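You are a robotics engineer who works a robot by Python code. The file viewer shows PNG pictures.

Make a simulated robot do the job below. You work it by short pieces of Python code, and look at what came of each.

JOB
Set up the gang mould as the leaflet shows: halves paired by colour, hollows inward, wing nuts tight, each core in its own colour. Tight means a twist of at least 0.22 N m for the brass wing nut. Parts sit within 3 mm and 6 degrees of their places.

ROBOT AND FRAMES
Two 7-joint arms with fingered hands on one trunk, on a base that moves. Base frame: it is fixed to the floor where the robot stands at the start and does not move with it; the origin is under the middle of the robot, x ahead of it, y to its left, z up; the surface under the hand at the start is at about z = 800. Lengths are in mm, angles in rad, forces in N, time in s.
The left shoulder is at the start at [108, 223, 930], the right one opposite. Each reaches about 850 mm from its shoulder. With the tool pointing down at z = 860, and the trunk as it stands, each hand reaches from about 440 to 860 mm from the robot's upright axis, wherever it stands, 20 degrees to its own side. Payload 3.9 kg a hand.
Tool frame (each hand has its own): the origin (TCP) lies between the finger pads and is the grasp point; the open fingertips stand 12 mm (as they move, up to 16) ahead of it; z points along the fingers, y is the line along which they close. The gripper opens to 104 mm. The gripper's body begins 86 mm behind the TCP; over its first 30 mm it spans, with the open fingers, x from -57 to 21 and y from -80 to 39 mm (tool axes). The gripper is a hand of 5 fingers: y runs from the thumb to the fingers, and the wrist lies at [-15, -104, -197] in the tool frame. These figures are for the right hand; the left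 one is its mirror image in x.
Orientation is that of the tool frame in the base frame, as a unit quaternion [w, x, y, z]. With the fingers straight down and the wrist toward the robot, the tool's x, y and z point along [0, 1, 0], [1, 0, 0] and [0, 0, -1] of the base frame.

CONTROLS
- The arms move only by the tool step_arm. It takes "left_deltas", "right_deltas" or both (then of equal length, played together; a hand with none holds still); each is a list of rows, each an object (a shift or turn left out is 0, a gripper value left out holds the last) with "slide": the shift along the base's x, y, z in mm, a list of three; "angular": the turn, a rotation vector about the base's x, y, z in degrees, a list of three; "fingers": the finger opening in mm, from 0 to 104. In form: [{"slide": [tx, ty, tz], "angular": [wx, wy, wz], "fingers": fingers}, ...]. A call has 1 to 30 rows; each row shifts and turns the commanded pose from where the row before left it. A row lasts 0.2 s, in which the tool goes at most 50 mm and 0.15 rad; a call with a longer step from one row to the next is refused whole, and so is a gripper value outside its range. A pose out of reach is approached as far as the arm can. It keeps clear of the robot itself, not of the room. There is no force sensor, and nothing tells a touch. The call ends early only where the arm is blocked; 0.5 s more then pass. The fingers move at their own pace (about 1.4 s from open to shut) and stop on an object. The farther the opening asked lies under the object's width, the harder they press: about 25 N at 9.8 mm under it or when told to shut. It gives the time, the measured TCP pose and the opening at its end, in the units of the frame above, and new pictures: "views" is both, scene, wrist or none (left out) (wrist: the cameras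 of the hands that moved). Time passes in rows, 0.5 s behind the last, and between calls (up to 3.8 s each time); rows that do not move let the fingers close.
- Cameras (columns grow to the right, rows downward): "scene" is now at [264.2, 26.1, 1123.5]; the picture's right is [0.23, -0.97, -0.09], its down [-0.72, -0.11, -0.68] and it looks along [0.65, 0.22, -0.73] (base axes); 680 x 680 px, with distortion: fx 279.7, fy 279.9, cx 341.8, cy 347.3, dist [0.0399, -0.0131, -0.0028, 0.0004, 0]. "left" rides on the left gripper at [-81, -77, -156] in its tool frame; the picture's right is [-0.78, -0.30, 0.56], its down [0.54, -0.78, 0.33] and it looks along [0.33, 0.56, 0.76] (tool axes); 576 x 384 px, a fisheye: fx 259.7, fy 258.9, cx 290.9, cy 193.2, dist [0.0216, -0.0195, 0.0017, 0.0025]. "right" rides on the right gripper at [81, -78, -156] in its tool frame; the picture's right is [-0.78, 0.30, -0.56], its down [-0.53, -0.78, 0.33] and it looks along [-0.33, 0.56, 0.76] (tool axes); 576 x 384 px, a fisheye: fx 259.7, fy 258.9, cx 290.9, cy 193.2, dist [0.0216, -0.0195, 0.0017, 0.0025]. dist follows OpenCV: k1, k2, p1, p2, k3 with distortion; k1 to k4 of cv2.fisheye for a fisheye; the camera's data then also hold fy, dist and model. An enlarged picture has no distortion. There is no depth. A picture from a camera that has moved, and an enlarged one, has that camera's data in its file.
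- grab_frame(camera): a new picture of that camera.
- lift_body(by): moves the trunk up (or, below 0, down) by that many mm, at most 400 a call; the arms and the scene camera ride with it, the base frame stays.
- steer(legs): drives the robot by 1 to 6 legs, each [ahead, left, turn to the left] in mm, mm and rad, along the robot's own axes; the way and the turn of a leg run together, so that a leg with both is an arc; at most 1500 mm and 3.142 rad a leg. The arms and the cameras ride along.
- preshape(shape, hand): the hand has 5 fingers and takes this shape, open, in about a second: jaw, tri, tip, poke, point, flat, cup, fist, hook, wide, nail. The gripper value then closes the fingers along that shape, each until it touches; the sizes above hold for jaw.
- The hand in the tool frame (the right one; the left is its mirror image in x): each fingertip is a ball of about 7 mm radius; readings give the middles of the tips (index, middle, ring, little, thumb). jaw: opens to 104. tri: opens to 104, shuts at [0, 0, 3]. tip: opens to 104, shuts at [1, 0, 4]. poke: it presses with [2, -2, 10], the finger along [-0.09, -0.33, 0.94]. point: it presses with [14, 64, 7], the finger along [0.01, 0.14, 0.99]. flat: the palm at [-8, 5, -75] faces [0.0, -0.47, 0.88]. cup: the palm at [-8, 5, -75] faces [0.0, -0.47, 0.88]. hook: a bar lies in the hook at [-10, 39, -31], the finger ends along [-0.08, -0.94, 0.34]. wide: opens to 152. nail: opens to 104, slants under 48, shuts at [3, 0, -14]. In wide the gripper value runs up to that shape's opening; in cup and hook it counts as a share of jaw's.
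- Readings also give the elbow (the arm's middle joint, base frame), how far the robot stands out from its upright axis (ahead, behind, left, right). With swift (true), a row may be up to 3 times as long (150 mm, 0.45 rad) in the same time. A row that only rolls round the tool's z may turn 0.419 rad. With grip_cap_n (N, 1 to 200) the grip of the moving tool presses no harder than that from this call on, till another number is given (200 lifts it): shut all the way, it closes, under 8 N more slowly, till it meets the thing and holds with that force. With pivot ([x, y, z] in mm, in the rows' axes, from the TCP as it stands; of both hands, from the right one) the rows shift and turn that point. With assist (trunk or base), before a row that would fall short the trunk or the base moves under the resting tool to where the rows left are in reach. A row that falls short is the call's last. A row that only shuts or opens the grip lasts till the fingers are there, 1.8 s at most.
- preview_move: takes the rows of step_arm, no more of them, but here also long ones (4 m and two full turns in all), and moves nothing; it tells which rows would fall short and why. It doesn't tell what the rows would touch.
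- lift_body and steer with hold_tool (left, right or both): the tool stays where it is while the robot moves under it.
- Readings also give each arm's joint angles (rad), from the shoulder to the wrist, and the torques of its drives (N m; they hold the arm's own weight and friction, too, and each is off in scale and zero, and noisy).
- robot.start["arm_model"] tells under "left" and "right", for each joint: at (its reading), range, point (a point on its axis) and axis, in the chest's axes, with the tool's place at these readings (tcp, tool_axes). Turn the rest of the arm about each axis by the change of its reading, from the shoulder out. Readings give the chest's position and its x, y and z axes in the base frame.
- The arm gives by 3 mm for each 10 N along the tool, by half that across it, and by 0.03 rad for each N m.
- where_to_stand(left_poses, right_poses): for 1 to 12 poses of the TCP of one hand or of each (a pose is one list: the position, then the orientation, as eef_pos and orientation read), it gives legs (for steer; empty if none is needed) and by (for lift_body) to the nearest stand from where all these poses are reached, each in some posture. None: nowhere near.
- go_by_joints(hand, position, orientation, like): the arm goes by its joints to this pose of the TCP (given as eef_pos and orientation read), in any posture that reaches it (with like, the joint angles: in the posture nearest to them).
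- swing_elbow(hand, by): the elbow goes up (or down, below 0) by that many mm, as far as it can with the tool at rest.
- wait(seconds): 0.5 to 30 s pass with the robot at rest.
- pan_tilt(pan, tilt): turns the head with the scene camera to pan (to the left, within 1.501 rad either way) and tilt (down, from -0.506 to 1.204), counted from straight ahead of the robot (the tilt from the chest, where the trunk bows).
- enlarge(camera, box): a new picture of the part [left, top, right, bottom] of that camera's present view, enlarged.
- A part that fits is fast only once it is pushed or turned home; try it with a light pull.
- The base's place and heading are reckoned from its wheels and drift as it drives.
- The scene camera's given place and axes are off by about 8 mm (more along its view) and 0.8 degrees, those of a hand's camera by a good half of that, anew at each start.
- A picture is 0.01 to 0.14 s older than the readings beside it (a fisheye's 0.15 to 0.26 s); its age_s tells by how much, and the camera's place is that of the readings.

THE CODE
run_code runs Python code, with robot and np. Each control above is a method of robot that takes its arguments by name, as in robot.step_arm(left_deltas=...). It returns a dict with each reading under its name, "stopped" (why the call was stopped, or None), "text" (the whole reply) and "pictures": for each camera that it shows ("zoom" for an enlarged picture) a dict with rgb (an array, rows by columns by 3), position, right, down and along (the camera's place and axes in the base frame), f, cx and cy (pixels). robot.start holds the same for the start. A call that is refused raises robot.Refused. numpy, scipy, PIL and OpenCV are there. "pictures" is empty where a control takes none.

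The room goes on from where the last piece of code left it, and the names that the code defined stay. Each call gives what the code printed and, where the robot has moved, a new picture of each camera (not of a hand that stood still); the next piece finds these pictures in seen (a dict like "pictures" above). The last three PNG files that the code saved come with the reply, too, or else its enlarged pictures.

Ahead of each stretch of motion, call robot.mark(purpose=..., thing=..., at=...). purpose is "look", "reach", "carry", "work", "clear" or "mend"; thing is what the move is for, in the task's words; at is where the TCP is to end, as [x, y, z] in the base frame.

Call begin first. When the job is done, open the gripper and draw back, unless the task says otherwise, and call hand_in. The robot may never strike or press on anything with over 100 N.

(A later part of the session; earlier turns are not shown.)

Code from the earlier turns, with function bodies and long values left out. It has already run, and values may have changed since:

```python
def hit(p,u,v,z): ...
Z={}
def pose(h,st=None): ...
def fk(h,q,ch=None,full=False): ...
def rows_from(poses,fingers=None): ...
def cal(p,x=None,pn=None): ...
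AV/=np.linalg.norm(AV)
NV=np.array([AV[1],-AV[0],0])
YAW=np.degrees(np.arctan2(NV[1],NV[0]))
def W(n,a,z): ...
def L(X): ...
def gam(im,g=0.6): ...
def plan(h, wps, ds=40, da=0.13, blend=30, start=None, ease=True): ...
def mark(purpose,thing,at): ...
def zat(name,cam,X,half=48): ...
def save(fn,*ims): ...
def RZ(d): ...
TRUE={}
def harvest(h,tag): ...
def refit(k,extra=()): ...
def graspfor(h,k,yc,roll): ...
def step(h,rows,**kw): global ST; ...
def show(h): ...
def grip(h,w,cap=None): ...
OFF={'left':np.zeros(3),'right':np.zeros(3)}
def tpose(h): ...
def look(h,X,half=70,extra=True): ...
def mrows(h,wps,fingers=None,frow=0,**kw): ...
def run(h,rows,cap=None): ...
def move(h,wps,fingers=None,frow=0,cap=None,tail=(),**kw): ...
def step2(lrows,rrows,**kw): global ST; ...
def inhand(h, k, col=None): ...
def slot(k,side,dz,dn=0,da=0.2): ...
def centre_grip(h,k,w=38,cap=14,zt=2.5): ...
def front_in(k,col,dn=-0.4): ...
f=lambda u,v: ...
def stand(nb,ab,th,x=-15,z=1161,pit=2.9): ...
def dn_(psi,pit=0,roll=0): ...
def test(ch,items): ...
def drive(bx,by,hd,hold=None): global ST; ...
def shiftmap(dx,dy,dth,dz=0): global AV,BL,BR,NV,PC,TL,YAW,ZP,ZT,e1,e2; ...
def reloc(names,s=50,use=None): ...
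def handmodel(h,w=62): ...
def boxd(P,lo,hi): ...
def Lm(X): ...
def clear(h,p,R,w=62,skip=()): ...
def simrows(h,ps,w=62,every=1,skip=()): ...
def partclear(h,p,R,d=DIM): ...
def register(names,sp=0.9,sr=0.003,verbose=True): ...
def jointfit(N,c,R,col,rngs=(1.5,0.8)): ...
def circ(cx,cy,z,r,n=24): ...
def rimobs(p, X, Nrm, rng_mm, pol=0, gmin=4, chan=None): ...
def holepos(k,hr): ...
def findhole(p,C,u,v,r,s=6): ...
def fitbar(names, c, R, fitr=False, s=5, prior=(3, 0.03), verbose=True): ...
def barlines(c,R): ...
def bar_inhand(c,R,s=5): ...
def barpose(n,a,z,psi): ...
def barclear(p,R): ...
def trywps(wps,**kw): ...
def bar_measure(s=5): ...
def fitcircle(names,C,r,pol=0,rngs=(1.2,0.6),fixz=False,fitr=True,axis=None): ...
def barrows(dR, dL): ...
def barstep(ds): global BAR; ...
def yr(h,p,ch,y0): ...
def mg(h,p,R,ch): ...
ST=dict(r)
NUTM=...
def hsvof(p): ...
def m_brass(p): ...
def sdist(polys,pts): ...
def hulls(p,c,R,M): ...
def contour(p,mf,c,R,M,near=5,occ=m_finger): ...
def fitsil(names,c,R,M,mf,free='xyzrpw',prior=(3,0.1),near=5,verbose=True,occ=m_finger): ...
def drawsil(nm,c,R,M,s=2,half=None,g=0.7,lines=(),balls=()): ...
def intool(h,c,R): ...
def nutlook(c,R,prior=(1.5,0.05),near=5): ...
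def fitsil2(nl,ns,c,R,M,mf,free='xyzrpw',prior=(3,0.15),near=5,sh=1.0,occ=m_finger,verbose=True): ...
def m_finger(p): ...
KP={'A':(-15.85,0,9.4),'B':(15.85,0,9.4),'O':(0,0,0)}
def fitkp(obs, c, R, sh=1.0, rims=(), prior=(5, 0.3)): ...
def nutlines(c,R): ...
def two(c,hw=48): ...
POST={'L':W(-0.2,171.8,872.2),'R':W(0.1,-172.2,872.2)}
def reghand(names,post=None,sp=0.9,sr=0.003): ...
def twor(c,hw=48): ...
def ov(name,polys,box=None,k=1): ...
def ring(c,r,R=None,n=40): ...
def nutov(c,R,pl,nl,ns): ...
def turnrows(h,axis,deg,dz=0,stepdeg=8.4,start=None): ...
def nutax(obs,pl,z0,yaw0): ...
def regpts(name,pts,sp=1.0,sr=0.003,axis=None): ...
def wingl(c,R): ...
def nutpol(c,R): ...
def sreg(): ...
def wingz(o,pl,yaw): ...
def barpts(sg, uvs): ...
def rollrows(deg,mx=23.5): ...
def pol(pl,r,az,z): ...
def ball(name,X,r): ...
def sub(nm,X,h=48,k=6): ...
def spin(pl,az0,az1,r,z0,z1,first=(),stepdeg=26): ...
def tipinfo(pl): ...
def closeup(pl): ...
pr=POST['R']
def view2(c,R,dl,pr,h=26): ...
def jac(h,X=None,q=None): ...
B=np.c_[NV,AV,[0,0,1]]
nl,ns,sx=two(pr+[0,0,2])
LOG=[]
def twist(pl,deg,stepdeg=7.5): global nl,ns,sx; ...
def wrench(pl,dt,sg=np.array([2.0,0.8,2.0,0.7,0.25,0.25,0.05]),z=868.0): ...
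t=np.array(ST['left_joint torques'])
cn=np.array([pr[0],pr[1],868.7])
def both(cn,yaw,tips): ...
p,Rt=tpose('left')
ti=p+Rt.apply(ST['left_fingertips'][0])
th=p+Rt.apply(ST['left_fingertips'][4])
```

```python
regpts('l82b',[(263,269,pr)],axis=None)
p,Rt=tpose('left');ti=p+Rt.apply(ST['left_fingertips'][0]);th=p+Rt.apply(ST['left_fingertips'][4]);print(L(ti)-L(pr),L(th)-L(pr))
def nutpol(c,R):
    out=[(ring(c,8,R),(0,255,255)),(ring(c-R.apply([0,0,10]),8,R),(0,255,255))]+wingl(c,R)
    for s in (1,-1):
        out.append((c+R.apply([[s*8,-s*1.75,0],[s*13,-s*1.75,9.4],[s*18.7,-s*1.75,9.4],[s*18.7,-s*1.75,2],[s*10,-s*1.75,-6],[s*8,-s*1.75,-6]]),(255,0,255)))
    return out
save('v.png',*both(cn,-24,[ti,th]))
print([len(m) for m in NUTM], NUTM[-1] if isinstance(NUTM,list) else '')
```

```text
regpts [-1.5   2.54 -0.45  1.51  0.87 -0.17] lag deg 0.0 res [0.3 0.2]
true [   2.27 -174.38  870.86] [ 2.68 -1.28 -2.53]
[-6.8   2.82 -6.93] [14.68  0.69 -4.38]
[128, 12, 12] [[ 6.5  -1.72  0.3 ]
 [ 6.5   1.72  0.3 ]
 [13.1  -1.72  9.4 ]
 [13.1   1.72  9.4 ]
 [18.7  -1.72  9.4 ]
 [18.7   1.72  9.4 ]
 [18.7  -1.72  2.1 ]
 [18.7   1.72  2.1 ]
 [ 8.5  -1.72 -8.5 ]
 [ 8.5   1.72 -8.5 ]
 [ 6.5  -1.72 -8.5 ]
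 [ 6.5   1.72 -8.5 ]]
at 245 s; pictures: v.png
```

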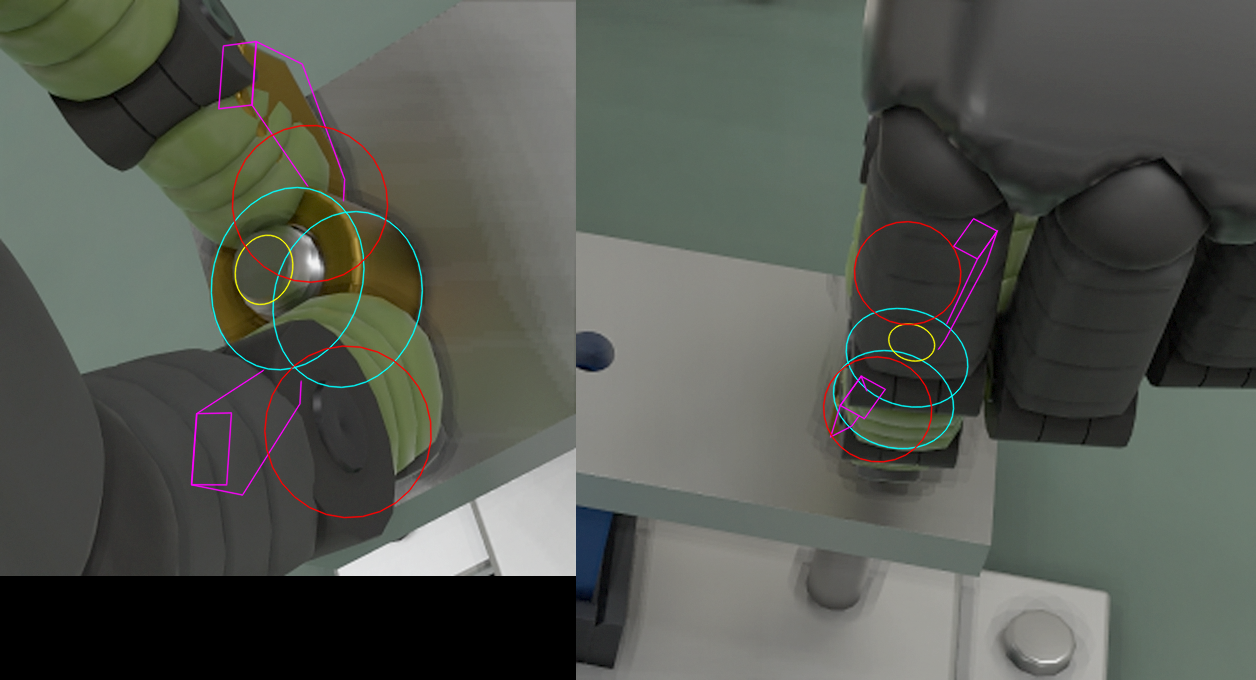

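```python
TRUE.pop('left',None);OFF['left']=np.array([0.0,0.5,-1.2])
p,Rt=tpose('left');print(L(p));psi0=-178
p1=np.array([pr[0],pr[1],876.3])
rows=rows_from([(p,Rt),((p+p1)/2,Rt),(p1,dn_(psi0))]);rows[0]['fingers']=50.0
rr=rollrows(200);rr[-2]['fingers']=17.0
print([round(r['angular'][2]) for r in rr])
print(robot.preview_move(left_deltas=rows+rr)['text'][:200])
ps=turnrows('left',pr,200,start=(p1,dn_(psi0)))[1];simrows('left',ps,w=50,every=4)
```

```text
[  -0.64 -173.02  872.19]
[11, 22, 22, 22, 22, 22, 22, 22, 22, 11]
every row is in reach
left fingertips at the last pose, as now bent (base frame): [[444.0, -234.0, 871.0], [430.0, -224.0, 934.0], [423.0, -208.0, 941.0], [419.0, -197.0, 946.0], [422.0, -237.0, 873.0
[   0. -172.  876.] q [ 1.49 -0.05 -1.63  0.78  2.04 -1.81 -2.16] m 0.19 {'bar': 11, 'postR': 20, 'moulds': 34}
[   0. -172.  876.] q [ 1.46  0.18 -1.57  1.08  2.1  -1.47 -1.61] m 0.54 {'bar': 8, 'postR': 18, 'moulds': 20}
[   0. -172.  876.] q [ 1.47  0.38 -1.62  1.41  1.99 -1.04 -1.  ] m 0.78 {'bar': 6, 'moulds': 15, 'postR': 19}
[   0. -172.  876.] q [ 1.61  0.47 -1.83  1.69  1.58 -0.66 -0.08] m 0.74 {'bar': 6, 'moulds': 14, 'postR': 19}
[   0. -172.  876.] q [ 1.64  0.44 -1.87  1.87  0.94 -0.86  1.02] m 0.64 {'bar': 7, 'moulds': 17, 'postR': 18}
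[   0. -172.  876.] q [ 1.59  0.3  -1.81  1.88  0.8  -1.33  1.64] m 0.63 {'bar': 10, 'postR': 19, 'moulds': 30}
[   0. -172.  876.] q [ 1.53  0.13 -1.74  1.73  0.89 -1.72  2.08] m 0.28 {'bar': 9, 'postR': 19, 'moulds': 25}
at 245 s; pictures: scene
```

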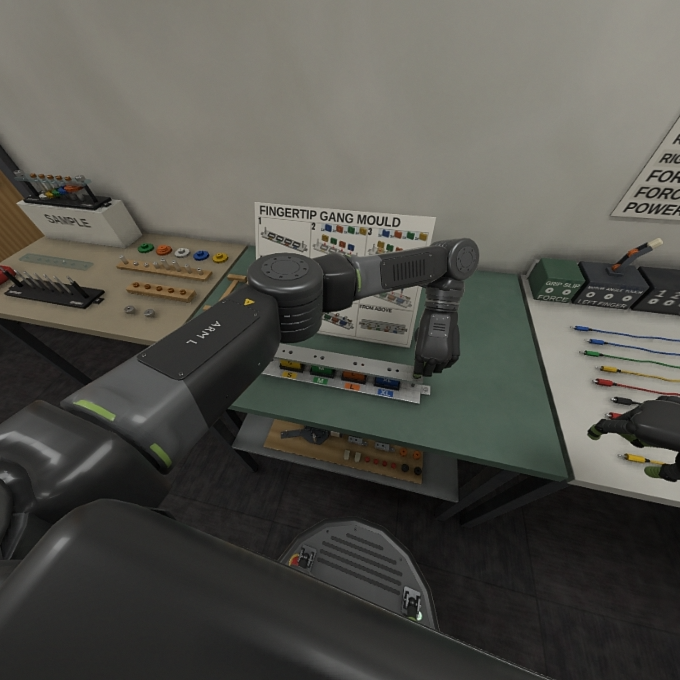

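```python
rr=rollrows(200)
mark('work','wing nut',p1)
run('left',rows+rr+[{'fingers':17.0}],cap=30);TQ0=np.array(ST['left_joint torques']);print(TQ0)
nl,ns,sx=twor(pr+[0,0,2]);print(L(tpose('left')[0])-L(pr),OFF['left'])
```

```text
left t 249.0 L [   1.6  -172.07  875.8 ] read-cmd [ 1.5   0.41 -1.7 ] [ 0.36 -0.28 -0.23] w 19.0 [-0.9, 13.3, 4.1] [-0.5, -16.1, 2.7] q [ 1.57  0.11 -1.79  1.72  0.92 -1.69  2.1 ] chest [-23.2, -104.0, 1161.7] 
[15.69  0.78  8.65  0.97 -0.64 -0.24 -0.01]
  reghand pts 27 holes 0 [ 2.83  0.03  0.98  0.6  -0.2  -0.77] med 0.08
  reg scene pts 29 edges 82 corr [ 0.18 -0.72  0.45 -0.12 -0.04  0.1 ] med 0.11
[ 1.91 -0.85  4.03] [ 1.76 -0.62 -1.27]
at 249 s; pictures: scene, left, n83.png
```

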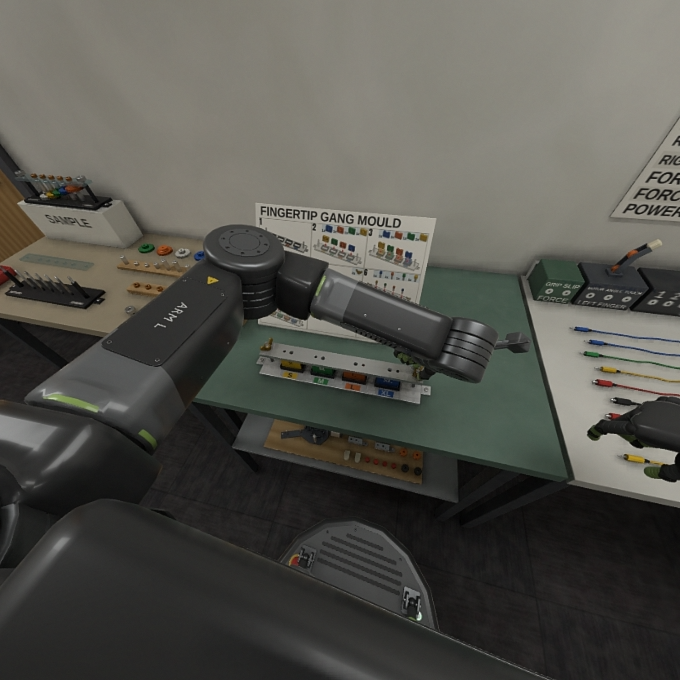

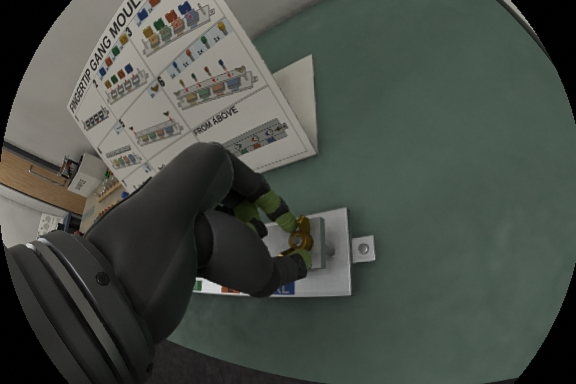

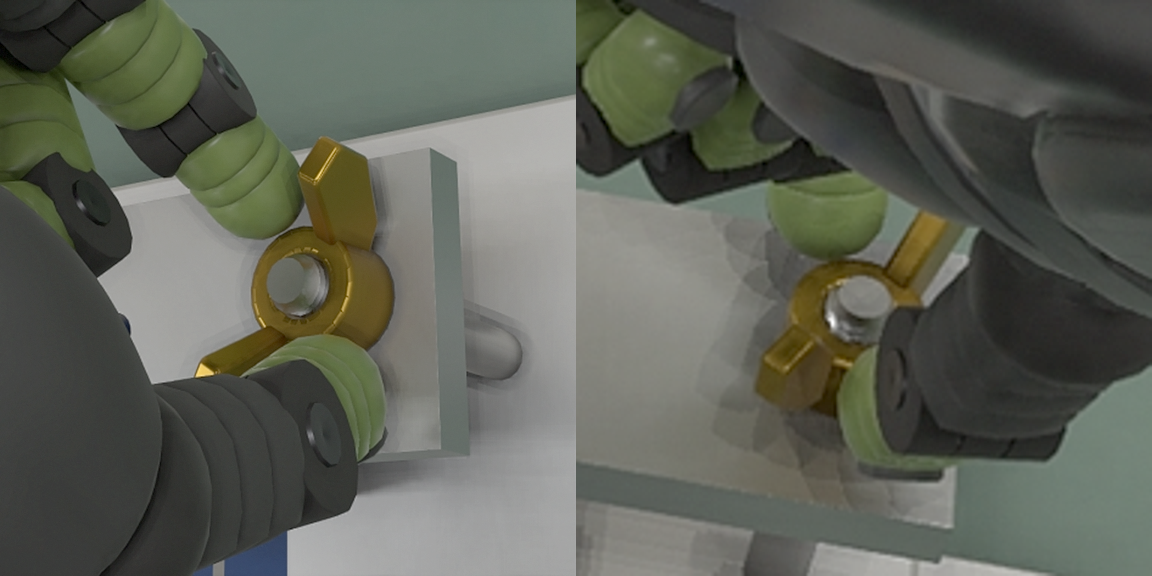

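```python
nutax([sx(789,352)+(KP['A'],),sx(862,297)+((0,0,3.5),)],pr,869,-30)
def relnut(nl,A=None,Bp=None,T=None,yaw0=-30,pl=pr,zt=868.7):
    # hand picture only: post top T fixes the shift, the wing tips the yaw
    pc=cal(nl);p,Rt=tpose('left')
    Xt=hit(pc,T[0],T[1],pl[2]);out=[]
    for uv in (A,Bp):
        if uv is None: continue
        X=hit(pc,uv[0],uv[1],zt+9.4);d=L(X)-L(Xt);out.append((round(np.degrees(np.arctan2(d[1],d[0])),1),round(np.hypot(d[0],d[1]),1)))
    print('post seen at',L(Xt)-L(pl),'in tool',Rt.inv().apply(Xt-p),'wings az,r',out,'psi',round(np.degrees(np.arctan2(Rt.apply([0,1,0])@AV,Rt.apply([0,1,0])@NV)),1))
relnut(nl,(318,159),None,(288,279))
```

```text
hub top z 868.68 yaw -33.0 res [ 0.4 -0.6  0.6  0.9]
post seen at [0.21 0.36 0.  ] in tool [ 1.73 -1.16  4.03] wings az,r [(np.float64(-32.6), np.float64(15.7))] psi 21.6
at 249 s; pictures: none, as the robot has not moved
```

```python
def twist(pl,deg,shift=(0,0,0),stepdeg=7.5):
    global nl,ns,sx
    p,Rt=tpose('left');sh=Rt.apply(shift)
    r2,ps=turnrows('left',pl,deg,0,stepdeg,start=(p+sh,Rt))
    r2[0]['slide']=[float(x) for x in np.array(r2[0]['slide'])+sh]
    run('left',r2+[{'slide':[0,0,0]}]);t=np.array(ST['left_joint torques']);print('torques',t,'d',t-TQ0)
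    LOG.append((ST['time_s'],np.array(ST['left_joint angles']),t))
    nl,ns,sx=twor(pl+[0,0,2])
LOG.append((ST['time_s'],np.array(ST['left_joint angles']),TQ0))
twist(pr,-55,(2.2,0,0))
```

```text
left t 251.3 L [   2.43 -169.52  876.  ] read-cmd [ 2.91  2.13 -1.51] [ 0.24 -0.52  0.46] w 19.0 [-0.5, 14.9, 4.0] [-7.0, -17.2, 2.5] q [ 1.66  0.39 -1.89  1.89  0.85 -1.01  1.3 ] chest [-21.8, -102.0, 1160.0] 
torques [15.46 -2.7  11.75  2.1  -0.71  1.23 -0.04] d [-0.23 -3.48  3.1   1.13 -0.07  1.47 -0.03]
  reghand pts 4 holes 0 [ 0.54 -0.83 -0.63  0.22 -0.15 -0.88] med 0.19
  reg scene pts 29 edges 77 corr [ 0.27 -0.85  0.54 -0.13 -0.05  0.16] med 0.11
at 251 s; pictures: scene, left, n84.png
```

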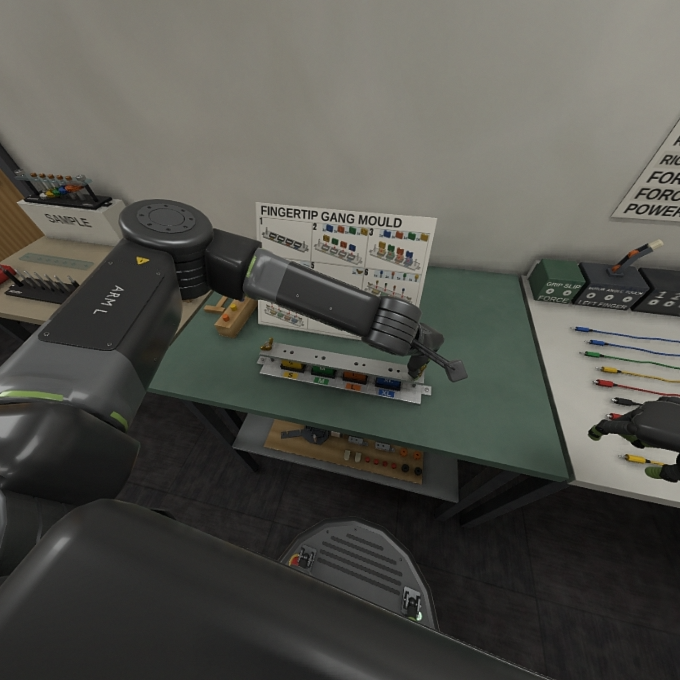

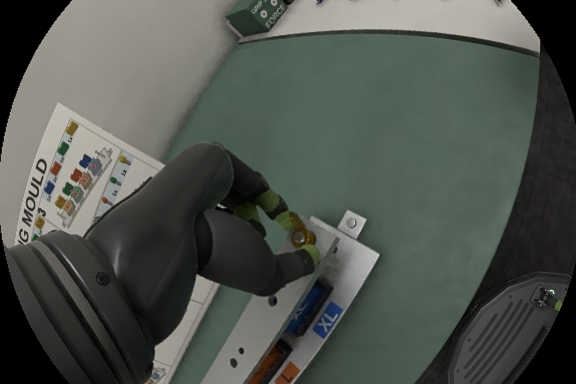

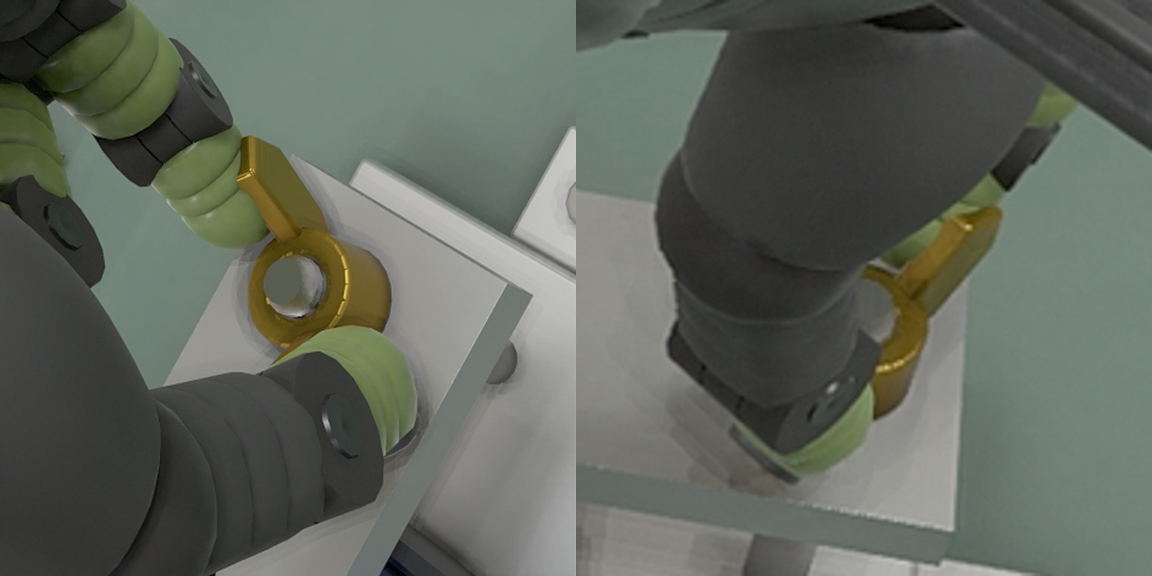

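```python
relnut(nl,(247,158),None,(286,281))
nutax([sx(975,218)+(KP['B'],)],pr,869,-45)
# baseline at this posture, from unloaded readings at the same roll
wrench(pr,np.array(ST['left_joint torques'])-np.array([15.2,0.3,9.3,1.8,-0.3,0.3,-0.03]),z=872)
```

```text
post seen at [0.84 0.24 0.  ] in tool [-2.4   0.34  4.47] wings az,r [(np.float64(-46.1), np.float64(15.7))] psi -32.5
hub top z 867.87 yaw -44.8 res [ 0. -0.]
F(n,a,z),Mz [ 1.14 -5.3  -0.48 -0.26] sd [1.64 1.64 3.73 0.07] res [ 0.02 -0.92  1.02 -0.03 -0.03 -0.2  -0.  ]
[[ 0.28 -0.02  0.43 -0.  ]
 [ 0.28  0.4   0.01  1.  ]
 [ 0.08 -0.29  0.39 -0.03]
 [-0.43 -0.11 -0.01 -0.95]
 [-0.17  0.03 -0.08  0.29]
 [-0.08 -0.2   0.04 -0.58]
 [-0.01 -0.04  0.01  0.8 ]]
at 251 s; pictures: none, as the robot has not moved
```

```python
twist(pr,-18,(-1.0,0,0),6)
wrench(pr,np.array(ST['left_joint torques'])-np.array([15.3,0.3,9.4,1.9,-0.05,0.4,-0.04]),z=872)
```

```text
left t 252.6 L [   4.81 -168.55  875.4 ] read-cmd [ 5.71  4.01 -2.1 ] [ 0.09 -0.33  0.49] w 17.4 [0.6, 16.5, 4.4] [-8.8, -17.0, 2.3] q [ 1.69  0.43 -1.92  1.84  1.02 -0.76  0.89] chest [-21.4, -102.6, 1160.5] 
torques [14.3  -4.99 12.23  3.98 -0.03  1.79 -0.04] d [-1.39 -5.77  3.58  3.01  0.61  2.03 -0.03]
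  reghand pts 2 holes 0 [ 0.13  0.98 -0.72  0.54 -0.1  -0.04] med 0.13
  reg scene pts 27 edges 60 corr [ 0.33 -0.72  0.54 -0.12 -0.07  0.2 ] med 0.2
F(n,a,z),Mz [-0.89 -8.86 -4.05 -0.37] sd [1.5  1.91 3.66 0.07] res [ 0.79 -1.14  1.93  0.33 -0.17 -0.3   0.  ]
[[ 0.28 -0.02  0.43 -0.  ]
 [ 0.28  0.39  0.02  1.  ]
 [ 0.08 -0.29  0.41 -0.06]
 [-0.45 -0.11 -0.01 -0.95]
 [-0.16 -0.   -0.04  0.32]
 [-0.06 -0.2   0.08 -0.47]
 [-0.02 -0.04  0.01  0.8 ]]
at 253 s; pictures: scene, left, n85.png
```

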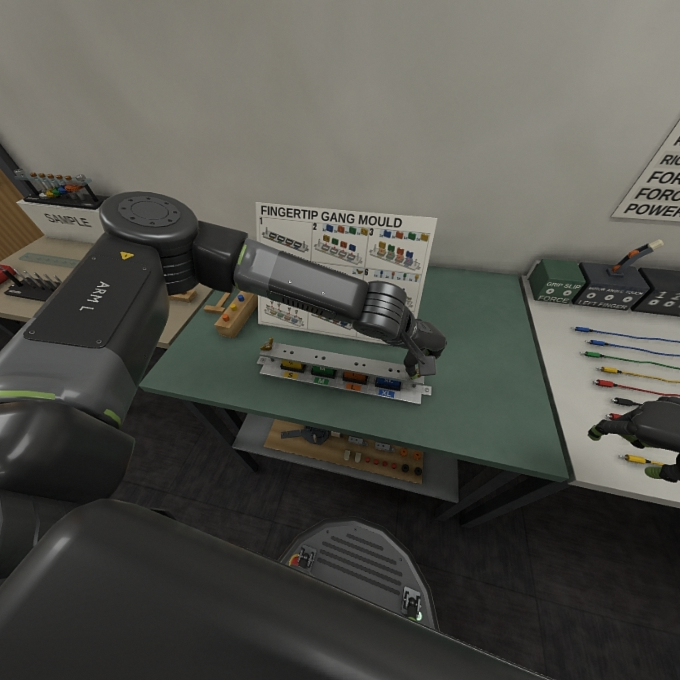

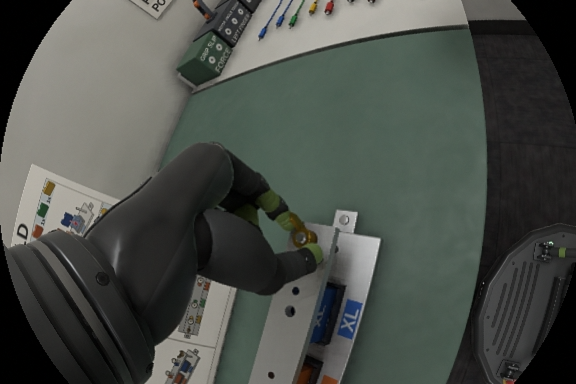

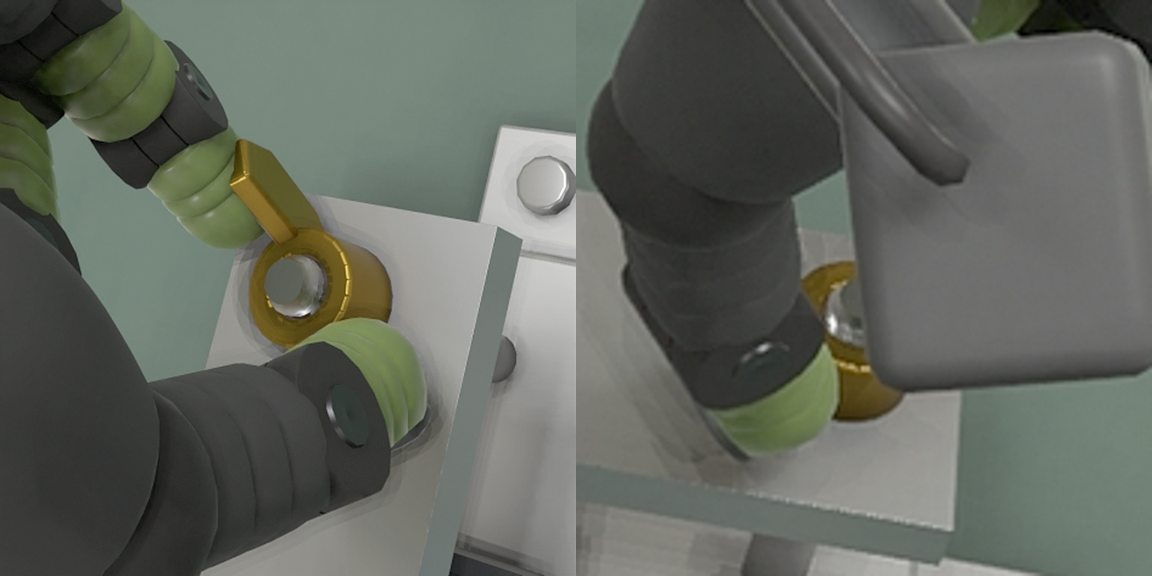

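```python
relnut(nl,(240,161),None,(288,280))
```

```text
post seen at [-0.3  -0.07  0.  ] in tool [-5.58 -0.18  2.82] wings az,r [(np.float64(-59.0), np.float64(15.4))] psi -50.5
at 253 s; pictures: none, as the robot has not moved
```

```python
TRUE.pop('left',None);OFF['left']=np.array([2.0,1.0,-1.5])
twist(pr,-14,(0,0,0),5)
wrench(pr,np.array(ST['left_joint torques'])-np.array([15.5,0.3,9.5,1.9,0.2,0.4,-0.07]),z=872)
```

```text
left t 253.9 L [   5.13 -169.31  874.3 ] read-cmd [ 5.98  3.57 -3.2 ] [ 0.11 -0.79  1.02] w 19.1 [0.6, 16.5, 4.4] [-10.9, -16.0, 2.3] q [ 1.72  0.43 -1.98  1.77  1.27 -0.59  0.49] chest [-21.9, -102.3, 1163.8] 
torques [14.64 -5.33 12.29  4.45  0.35  1.65 -0.1 ] d [-1.05 -6.11  3.64  3.48  0.99  1.89 -0.09]
  reghand pts 2 holes 0 [ 0.38  1.01 -0.69  0.67 -0.13  0.02] med 0.15
  reg scene pts 23 edges 79 corr [ 0.17 -0.72  0.56 -0.15 -0.03  0.16] med 0.17
F(n,a,z),Mz [-1.75 -9.5  -5.33 -0.39] sd [1.45 1.96 3.48 0.07] res [ 1.73 -1.01  2.11  0.26 -0.22 -0.26  0.01]
[[ 0.29 -0.02  0.43 -0.  ]
 [ 0.28  0.38  0.03  0.99]
 [ 0.07 -0.31  0.4  -0.1 ]
 [-0.46 -0.11 -0.02 -0.93]
 [-0.14 -0.02 -0.01  0.37]
 [-0.02 -0.2   0.1  -0.29]
 [-0.03 -0.03  0.01  0.8 ]]
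at 254 s; pictures: scene, left, n86.png
```

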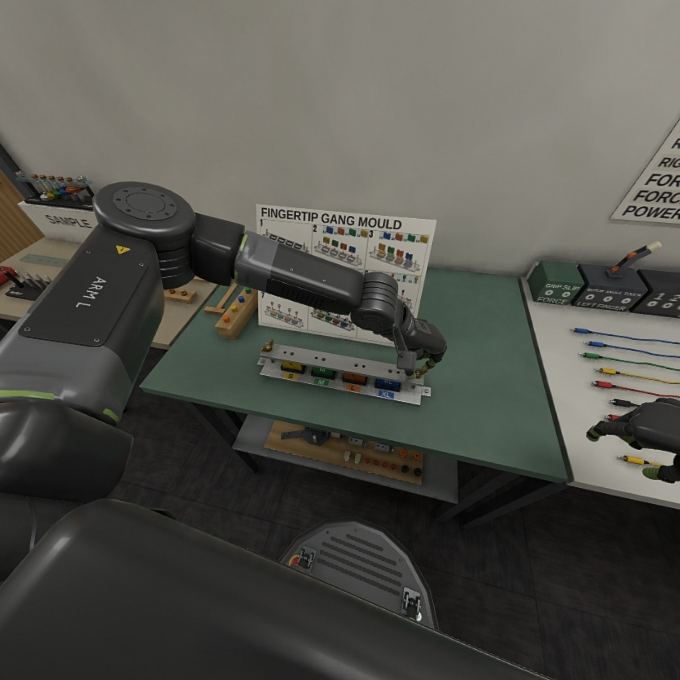

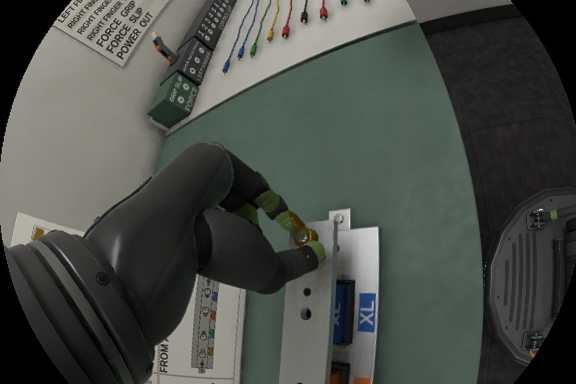

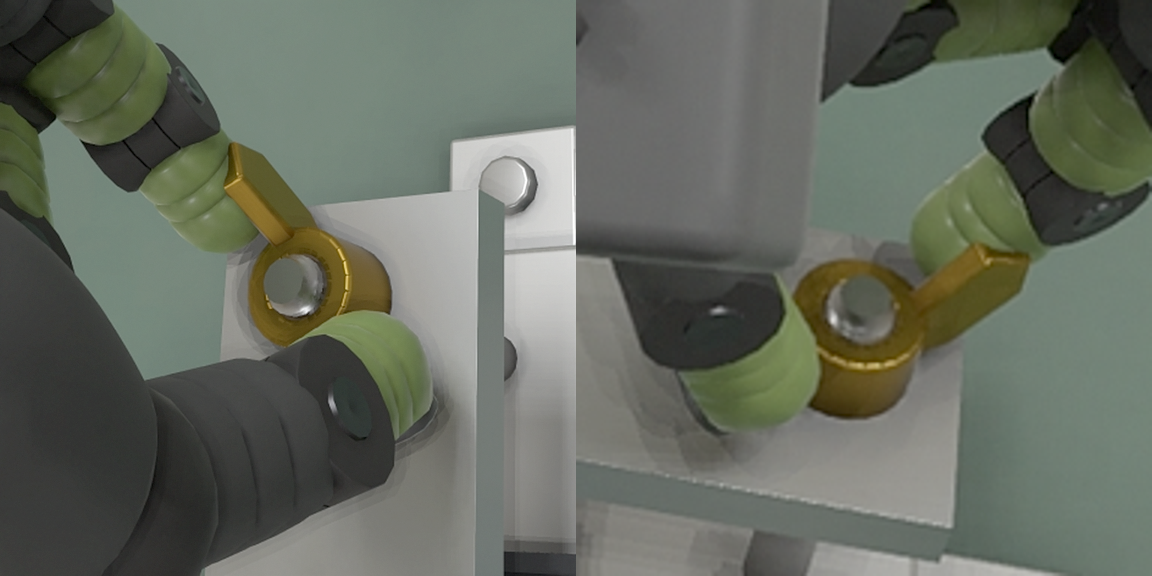

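```python
relnut(nl,(234,164),None,(287,280))
nutax([sx(1000,255)+(KP['B'],),sx(862,299)+((0,0,3.5),)],pr,869,-65)
zat('s86L','scene',POST['L'],20)
save('v.png',gam(Z['s86L']['rgb'],0.7))
```

```text
post seen at [-0.14 -0.1   0.  ] in tool [-5.19  0.49  1.58] wings az,r [(np.float64(-69.4), np.float64(15.4))] psi -64.0
hub top z 868.1 yaw -67.5 res [ 0.9 -0.4  0.5  0.9]
at 254 s; pictures: v.png
```

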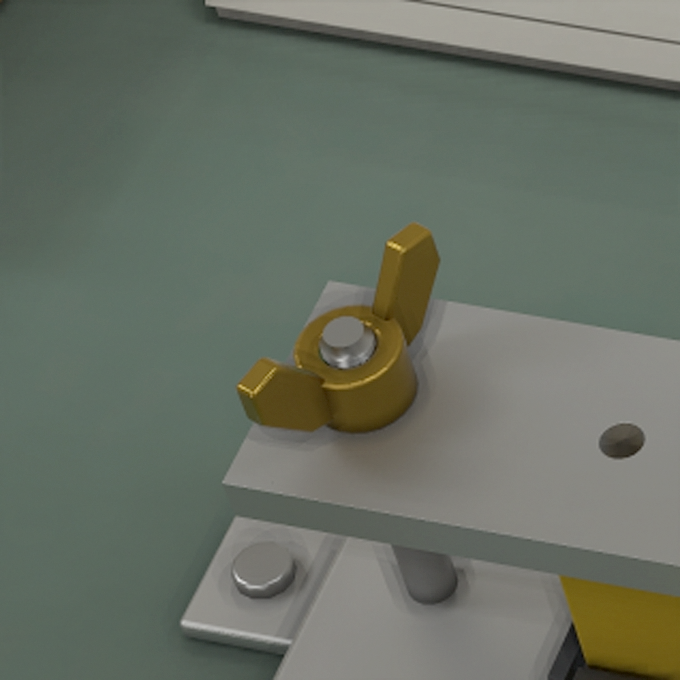

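```python
z1,y1=nutax([('s86L',406,238,KP['B']),('s86L',257,378,KP['A']),('s86L',343,331,(0,0,3.5))],POST['L'],868.7,-25)
TQL=np.array(ST['left_joint torques']);QL=np.array(ST['left_joint angles'])
TRUE.pop('left',None);OFF['left']=np.array([1.0,0.5,-1.5])
p,Rt=tpose('left');pl=POST['L'];psiL=y1+47
pT=np.array([pl[0],pl[1],876.0])
r0,ps0=turnrows('left',pr,22,0,7.4)
r0[1]['fingers']=26.0
p1,R1=ps0[-1]
ps=plan('left',[(p1+[0,0,30],None),(W(-12,0,912),dn_(-10)),(pT+[0,0,30],dn_(psiL)),(pT+[0,0,1],None)],start=(p1,R1),blend=22,ds=42)
print(len(ps),robot.preview_move(left_deltas=r0+rows_from(ps))['text'][:100]);simrows('left',ps,w=26,every=1)
```

```text
hub top z 868.64 yaw -19.9 res [ 0.7 -1.1  0.2 -0.2 -0.9  1.4]
13 every row is in reach
left fingertips at the last pose, as now bent (base frame): [[499.0, 114.0, 87
[   1. -173.  876.] q [ 1.68  0.4  -1.93  1.86  0.92 -0.84  1.1 ] m 0.64 {'postR': 5, 'bar': 6, 'moulds': 22}
[   1. -172.  897.] q [ 1.72  0.41 -1.91  1.87  0.98 -0.86  1.08] m 0.64 {'postR': 17, 'bar': 27, 'moulds': 39}
[  -1. -141.  907.] q [ 1.74  0.49 -1.91  1.96  0.95 -0.93  1.18] m 0.55 {'postR': 29, 'bar': 37, 'moulds': 45}
[  -4. -102.  908.] q [ 1.75  0.59 -1.91  2.05  0.89 -1.01  1.29] m 0.46 {'bar': 38, 'moulds': 46, 'postR': 58}
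[ -7. -64. 910.] q [ 1.76  0.68 -1.93  2.13  0.86 -1.08  1.39] m 0.38 {'bar': 40, 'moulds': 48, 'postR': 95}
[-10. -26. 911.] q [ 1.77  0.78 -1.94  2.19  0.83 -1.14  1.46] m 0.32 {'bar': 41, 'moulds': 49, 'table': 99}
[-11.  11. 912.] q [ 1.77  0.86 -1.95  2.23  0.82 -1.2   1.53] m 0.28 {'bar': 42, 'moulds': 50, 'table': 100}
[ -9.  45. 910.] q [ 1.78  0.94 -1.96  2.25  0.81 -1.25  1.58] m 0.26 {'bar': 40, 'moulds': 48, 'postL': 98}
[ -7.  78. 909.] q [ 1.78  1.01 -1.97  2.25  0.8  -1.29  1.63] m 0.26 {'bar': 39, 'moulds': 47, 'postL': 75}
[ -4. 112. 908.] q [ 1.78  1.07 -1.98  2.25  0.8  -1.32  1.67] m 0.27 {'bar': 38, 'moulds': 46, 'postL': 54}
[ -2. 146. 907.] q [ 1.79  1.13 -1.98  2.23  0.8  -1.36  1.7 ] m 0.28 {'postL': 29, 'bar': 37, 'moulds': 45}
[ -0. 172. 893.] q [ 1.76  1.17 -2.    2.2   0.78 -1.36  1.75] m 0.32 {'postL': 15, 'bar': 23, 'moulds': 38}
[ -0. 172. 877.] q [ 1.73  1.16 -2.02  2.18  0.73 -1.34  1.78] m 0.33 {'postL': 7, 'bar': 7, 'moulds': 25}
at 254 s; pictures: scene
```

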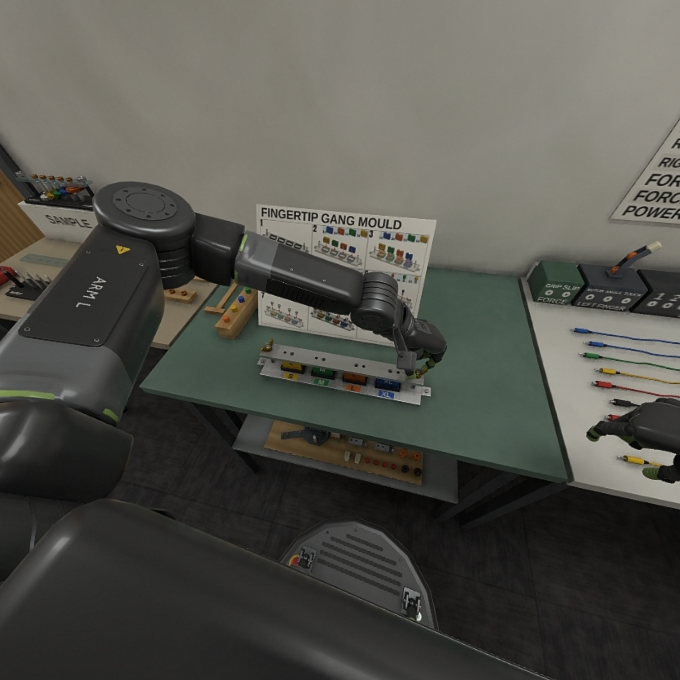

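```python
r0,ps0=turnrows('left',pr,28,0,7.4);r0[1]['fingers']=26.0
mark('clear','wing nut',ps0[-1][0]+[0,0,30])
run('left',r0);t=np.array(ST['left_joint torques']);print(t);LOG.append((ST['time_s'],np.array(ST['left_joint angles']),t))
nl,ns,sx=twor(pr+[0,0,2])
for l in LOG:print(l)
```

```text
left t 255.2 L [   1.05 -172.45  877.3 ] read-cmd [ 1.07  0.76 -0.2 ] [-0.13 -0.3  -0.42] w 29.0 [-0.1, 20.4, 4.2] [0.7, -22.6, 2.9] q [ 1.68  0.4  -1.91  1.89  0.88 -0.93  1.22] chest [-23.6, -103.7, 1159.1] 
[15.18  1.15  9.41  0.82 -0.63  0.18 -0.03]
  reghand pts 2 holes 0 [ 1.52 -0.17  0.49  0.19 -0.78 -0.17] med 0.2
  reg scene pts 29 edges 76 corr [ 0.27 -0.76  0.53 -0.12 -0.04  0.11] med 0.12
(243.1, array([ 1.44,  0.14, -1.55,  1.02,  2.07, -1.52, -1.67]), array([19.44,  0.96,  8.8 ,  1.49,  0.57,  0.1 , -0.06]))
(244.6, array([ 1.48, -0.06, -1.63,  0.76,  2.04, -1.81, -2.17]), array([18.44,  5.46,  3.4 , -0.71, -0.76, -1.81,  0.18]))
(249.0, array([ 1.57,  0.11, -1.79,  1.72,  0.93, -1.69,  2.1 ]), array([15.69,  0.78,  8.65,  0.97, -0.64, -0.24, -0.01]))
(251.3, array([ 1.66,  0.39, -1.89,  1.89,  0.85, -1.01,  1.3 ]), array([15.46, -2.7 , 11.75,  2.1 , -0.71,  1.23, -0.04]))
(252.6, array([ 1.69,  0.43, -1.92,  1.84,  1.02, -0.76,  0.89]), array([14.3 , -4.99, 12.23,  3.98, -0.03,  1.79, -0.04]))
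(253.9, array([ 1.72,  0.43, -1.98,  1.77,  1.27, -0.59,  0.49]), array([14.64, -5.33, 12.29,  4.45,  0.35,  1.65, -0.1 ]))
(255.2, array([ 1.68,  0.4 , -1.91,  1.89,  0.88, -0.93,  1.22]), array([15.18,  1.15,  9.41,  0.82, -0.63,  0.18, -0.03]))
at 255 s; pictures: scene, left, n87.png
```

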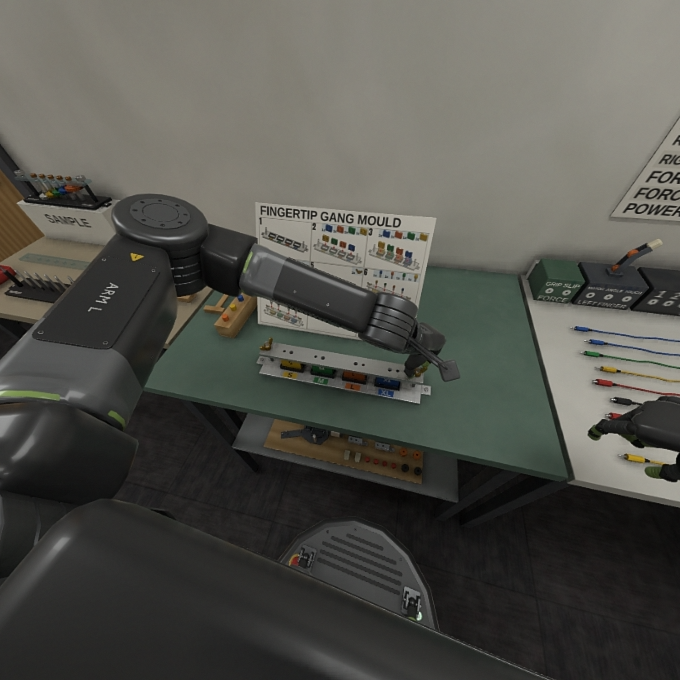

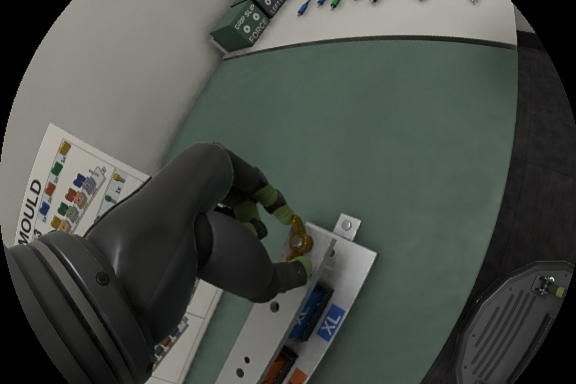

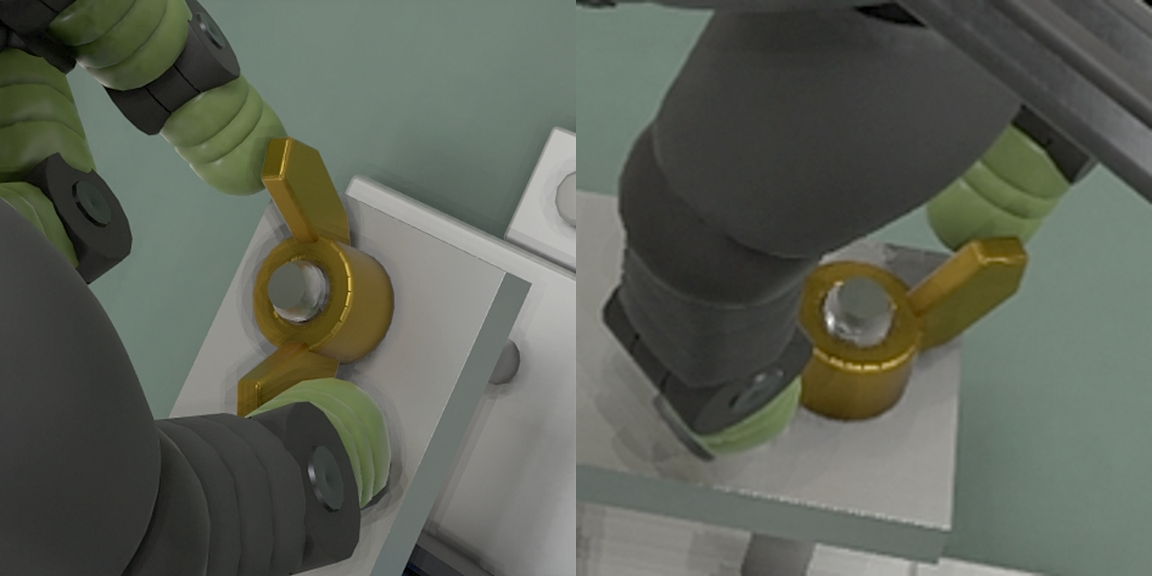

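```python
YR=nutax([sx(995,248)+(KP['B'],),sx(862,299)+((0,0,3.5),)],pr,869,-65)
TRUE.pop('left',None);OFF['left']=np.array([1.0,0.3,-0.8])
p1,R1=tpose('left');psiL=27
ps=plan('left',[(p1+[0,0,30],None),(W(-10,0,910),dn_(-5)),(pT+[0,0,32],dn_(psiL)),(pT+[0,0,0.5],None)],start=(p1,R1),blend=20,ds=42)
print([L(x[0]).round() for x in ps])
mark('reach','wing nut',pT)
run('left',rows_from(ps)+[{'slide':[0,0,0]}]);TQ0=np.array(ST['left_joint torques']);print(TQ0)
LOG.append((ST['time_s'],np.array(ST['left_joint angles']),TQ0))
nl,ns,sx=twor(pl+[0,0,2]);print(L(tpose('left')[0])-L(pl),OFF['left'])
```

```text
hub top z 868.52 yaw -63.8 res [ 1.1 -0.5 -0.   0.9]
[array([   1., -173.,  877.]), array([   1., -173.,  896.]), array([  -1., -144.,  907.]), array([  -3., -107.,  908.]), array([ -5., -71., 909.]), array([ -8., -34., 909.]), array([ -9.,   2., 910.]), array([ -8.,  39., 910.]), array([ -6.,  75., 909.]), array([ -4., 112., 909.]), array([ -2., 148., 908.]), array([ -0., 172., 892.]), array([ -0., 172., 876.])]
left t 258.6 L [ -1.46 173.2  875.6 ] read-cmd [-0.04  1.87 -1.7 ] [ 0.41 -0.01 -0.24] w 28.1 [0.5, 19.7, 4.0] [-0.8, -21.0, 3.4] q [ 1.72  1.16 -2.01  2.19  0.73 -1.35  1.77] chest [-23.2, -102.1, 1161.0] 
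[10.72 -1.05  8.55  1.14 -0.71 -0.07 -0.01]
  reghand pts 27 holes 8 [-0.71 -2.09  0.09 -0.18  0.92 -1.99] med 0.07
  reg scene pts 43 edges 120 corr [ 0.16 -0.76  0.66 -0.12 -0.07  0.07] med 0.11
[-2.99  0.89  4.9 ] [-1.82  1.63 -0.2 ]
at 259 s; pictures: scene, left, n88.png
```

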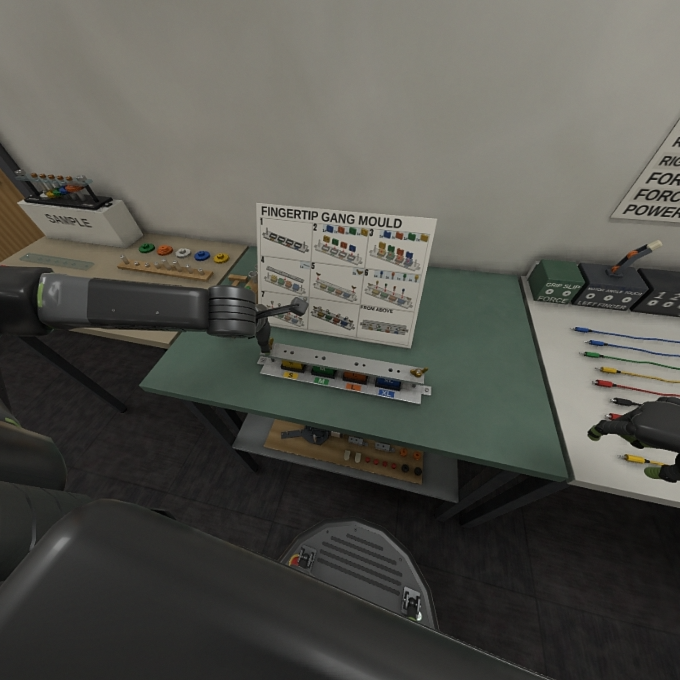

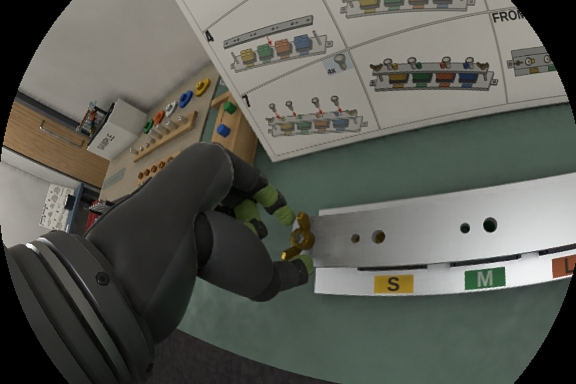

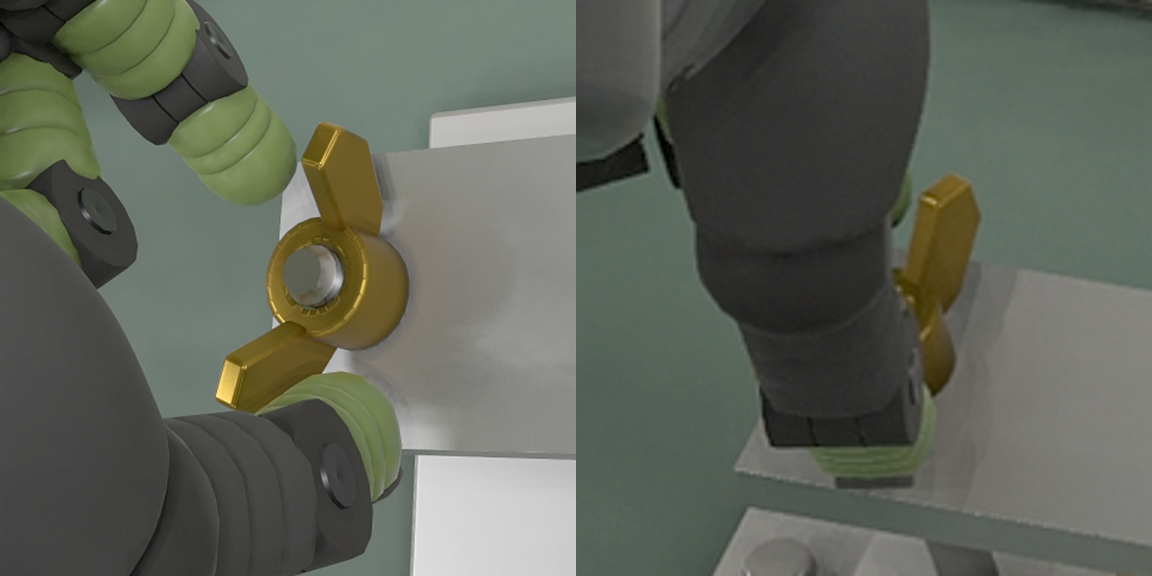

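```python
relnut(nl,(320,144),(229,383),(302,268),pl=pl)
p,Rt=tpose('left');o=Rt.inv().apply(pl-p);print(o)
sh=Rt.apply([o[0]+0.5,o[1]+0.5,0])+[0,0,-1.0]
r2,ps=turnrows('left',pl,-112,-0.3,8.0,start=(p+sh,Rt))
for i in (0,1): r2[i]['slide']=[float(x) for x in np.array(r2[i]['slide'])+sh/2]
r2[0]['fingers']=17.0
simrows('left',ps,w=17,every=5)
mark('work','wing nut',ps[-1][0])
run('left',r2+[{'slide':[0,0,0]}]);t=np.array(ST['left_joint torques']);print('torques',t)
LOG.append((ST['time_s'],np.array(ST['left_joint angles']),t))
nl,ns,sx=twor(pl+[0,0,2])
wrench(pl,t-np.array([12.0,0.5,8.5,1.9,0.4,0.4,-0.07]),z=872)
```

```text
post seen at [ 0.25 -0.    0.  ] in tool [-2.3   2.48  4.88] wings az,r [(np.float64(-20.3), np.float64(15.6)), (np.float64(159.5), np.float64(16.5))] psi 26.8
[-2.19  2.25  4.88]
[  0. 172. 876.] q [ 1.72  1.16 -2.01  2.18  0.74 -1.35  1.76] m 0.33 {'postL': 2, 'bar': 6, 'moulds': 26}
[  0. 172. 876.] q [ 1.8   1.35 -2.08  2.12  0.89 -0.8   0.92] m 0.39 {'postL': 3, 'bar': 6, 'moulds': 29}
[  0. 172. 876.] q [ 1.84  1.34 -2.11  1.88  1.82 -0.64 -0.5 ] m 0.45 {'postL': 1, 'bar': 6, 'moulds': 22}
[  0. 171. 876.] q [ 1.74  1.21 -2.    1.63  2.25 -0.97 -1.3 ] m 0.56 {'postL': 3, 'bar': 6, 'moulds': 20}
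left t 262.0 L [  2.69 170.48 875.9 ] read-cmd [ 0.41  0.41 -0.09] [-0.24 -0.34  0.21] w 14.5 [0.1, 17.3, 4.5] [-8.9, -15.8, 3.1] q [ 1.7   1.21 -1.94  1.64  2.23 -0.97 -1.28] chest [-22.5, -101.9, 1162.5] 
torques [11.26 -0.7   8.19  1.11  0.31  0.   -0.15]
  reghand pts 16 holes 21 [ 5.27  0.9  -0.9   0.24  1.08 -1.64] med 0.07
  reg scene pts 51 edges 121 corr [ 0.21 -0.7   0.67 -0.1  -0.09  0.08] med 0.12
F(n,a,z),Mz [-0.63  0.02 -1.29 -0.12] sd [0.94 1.38 3.02 0.08] res [-0.03 -1.14  0.3  -1.03  0.03 -0.17  0.  ]
[[ 0.29 -0.02  0.41 -0.  ]
 [-0.07  0.39 -0.01  1.  ]
 [ 0.26 -0.13  0.35 -0.03]
 [-0.26 -0.32  0.02 -0.95]
 [-0.06 -0.17  0.09  0.3 ]
 [ 0.22 -0.05  0.02  0.57]
 [-0.04 -0.02  0.01  0.8 ]]
at 262 s; pictures: scene, left, n89.png
```

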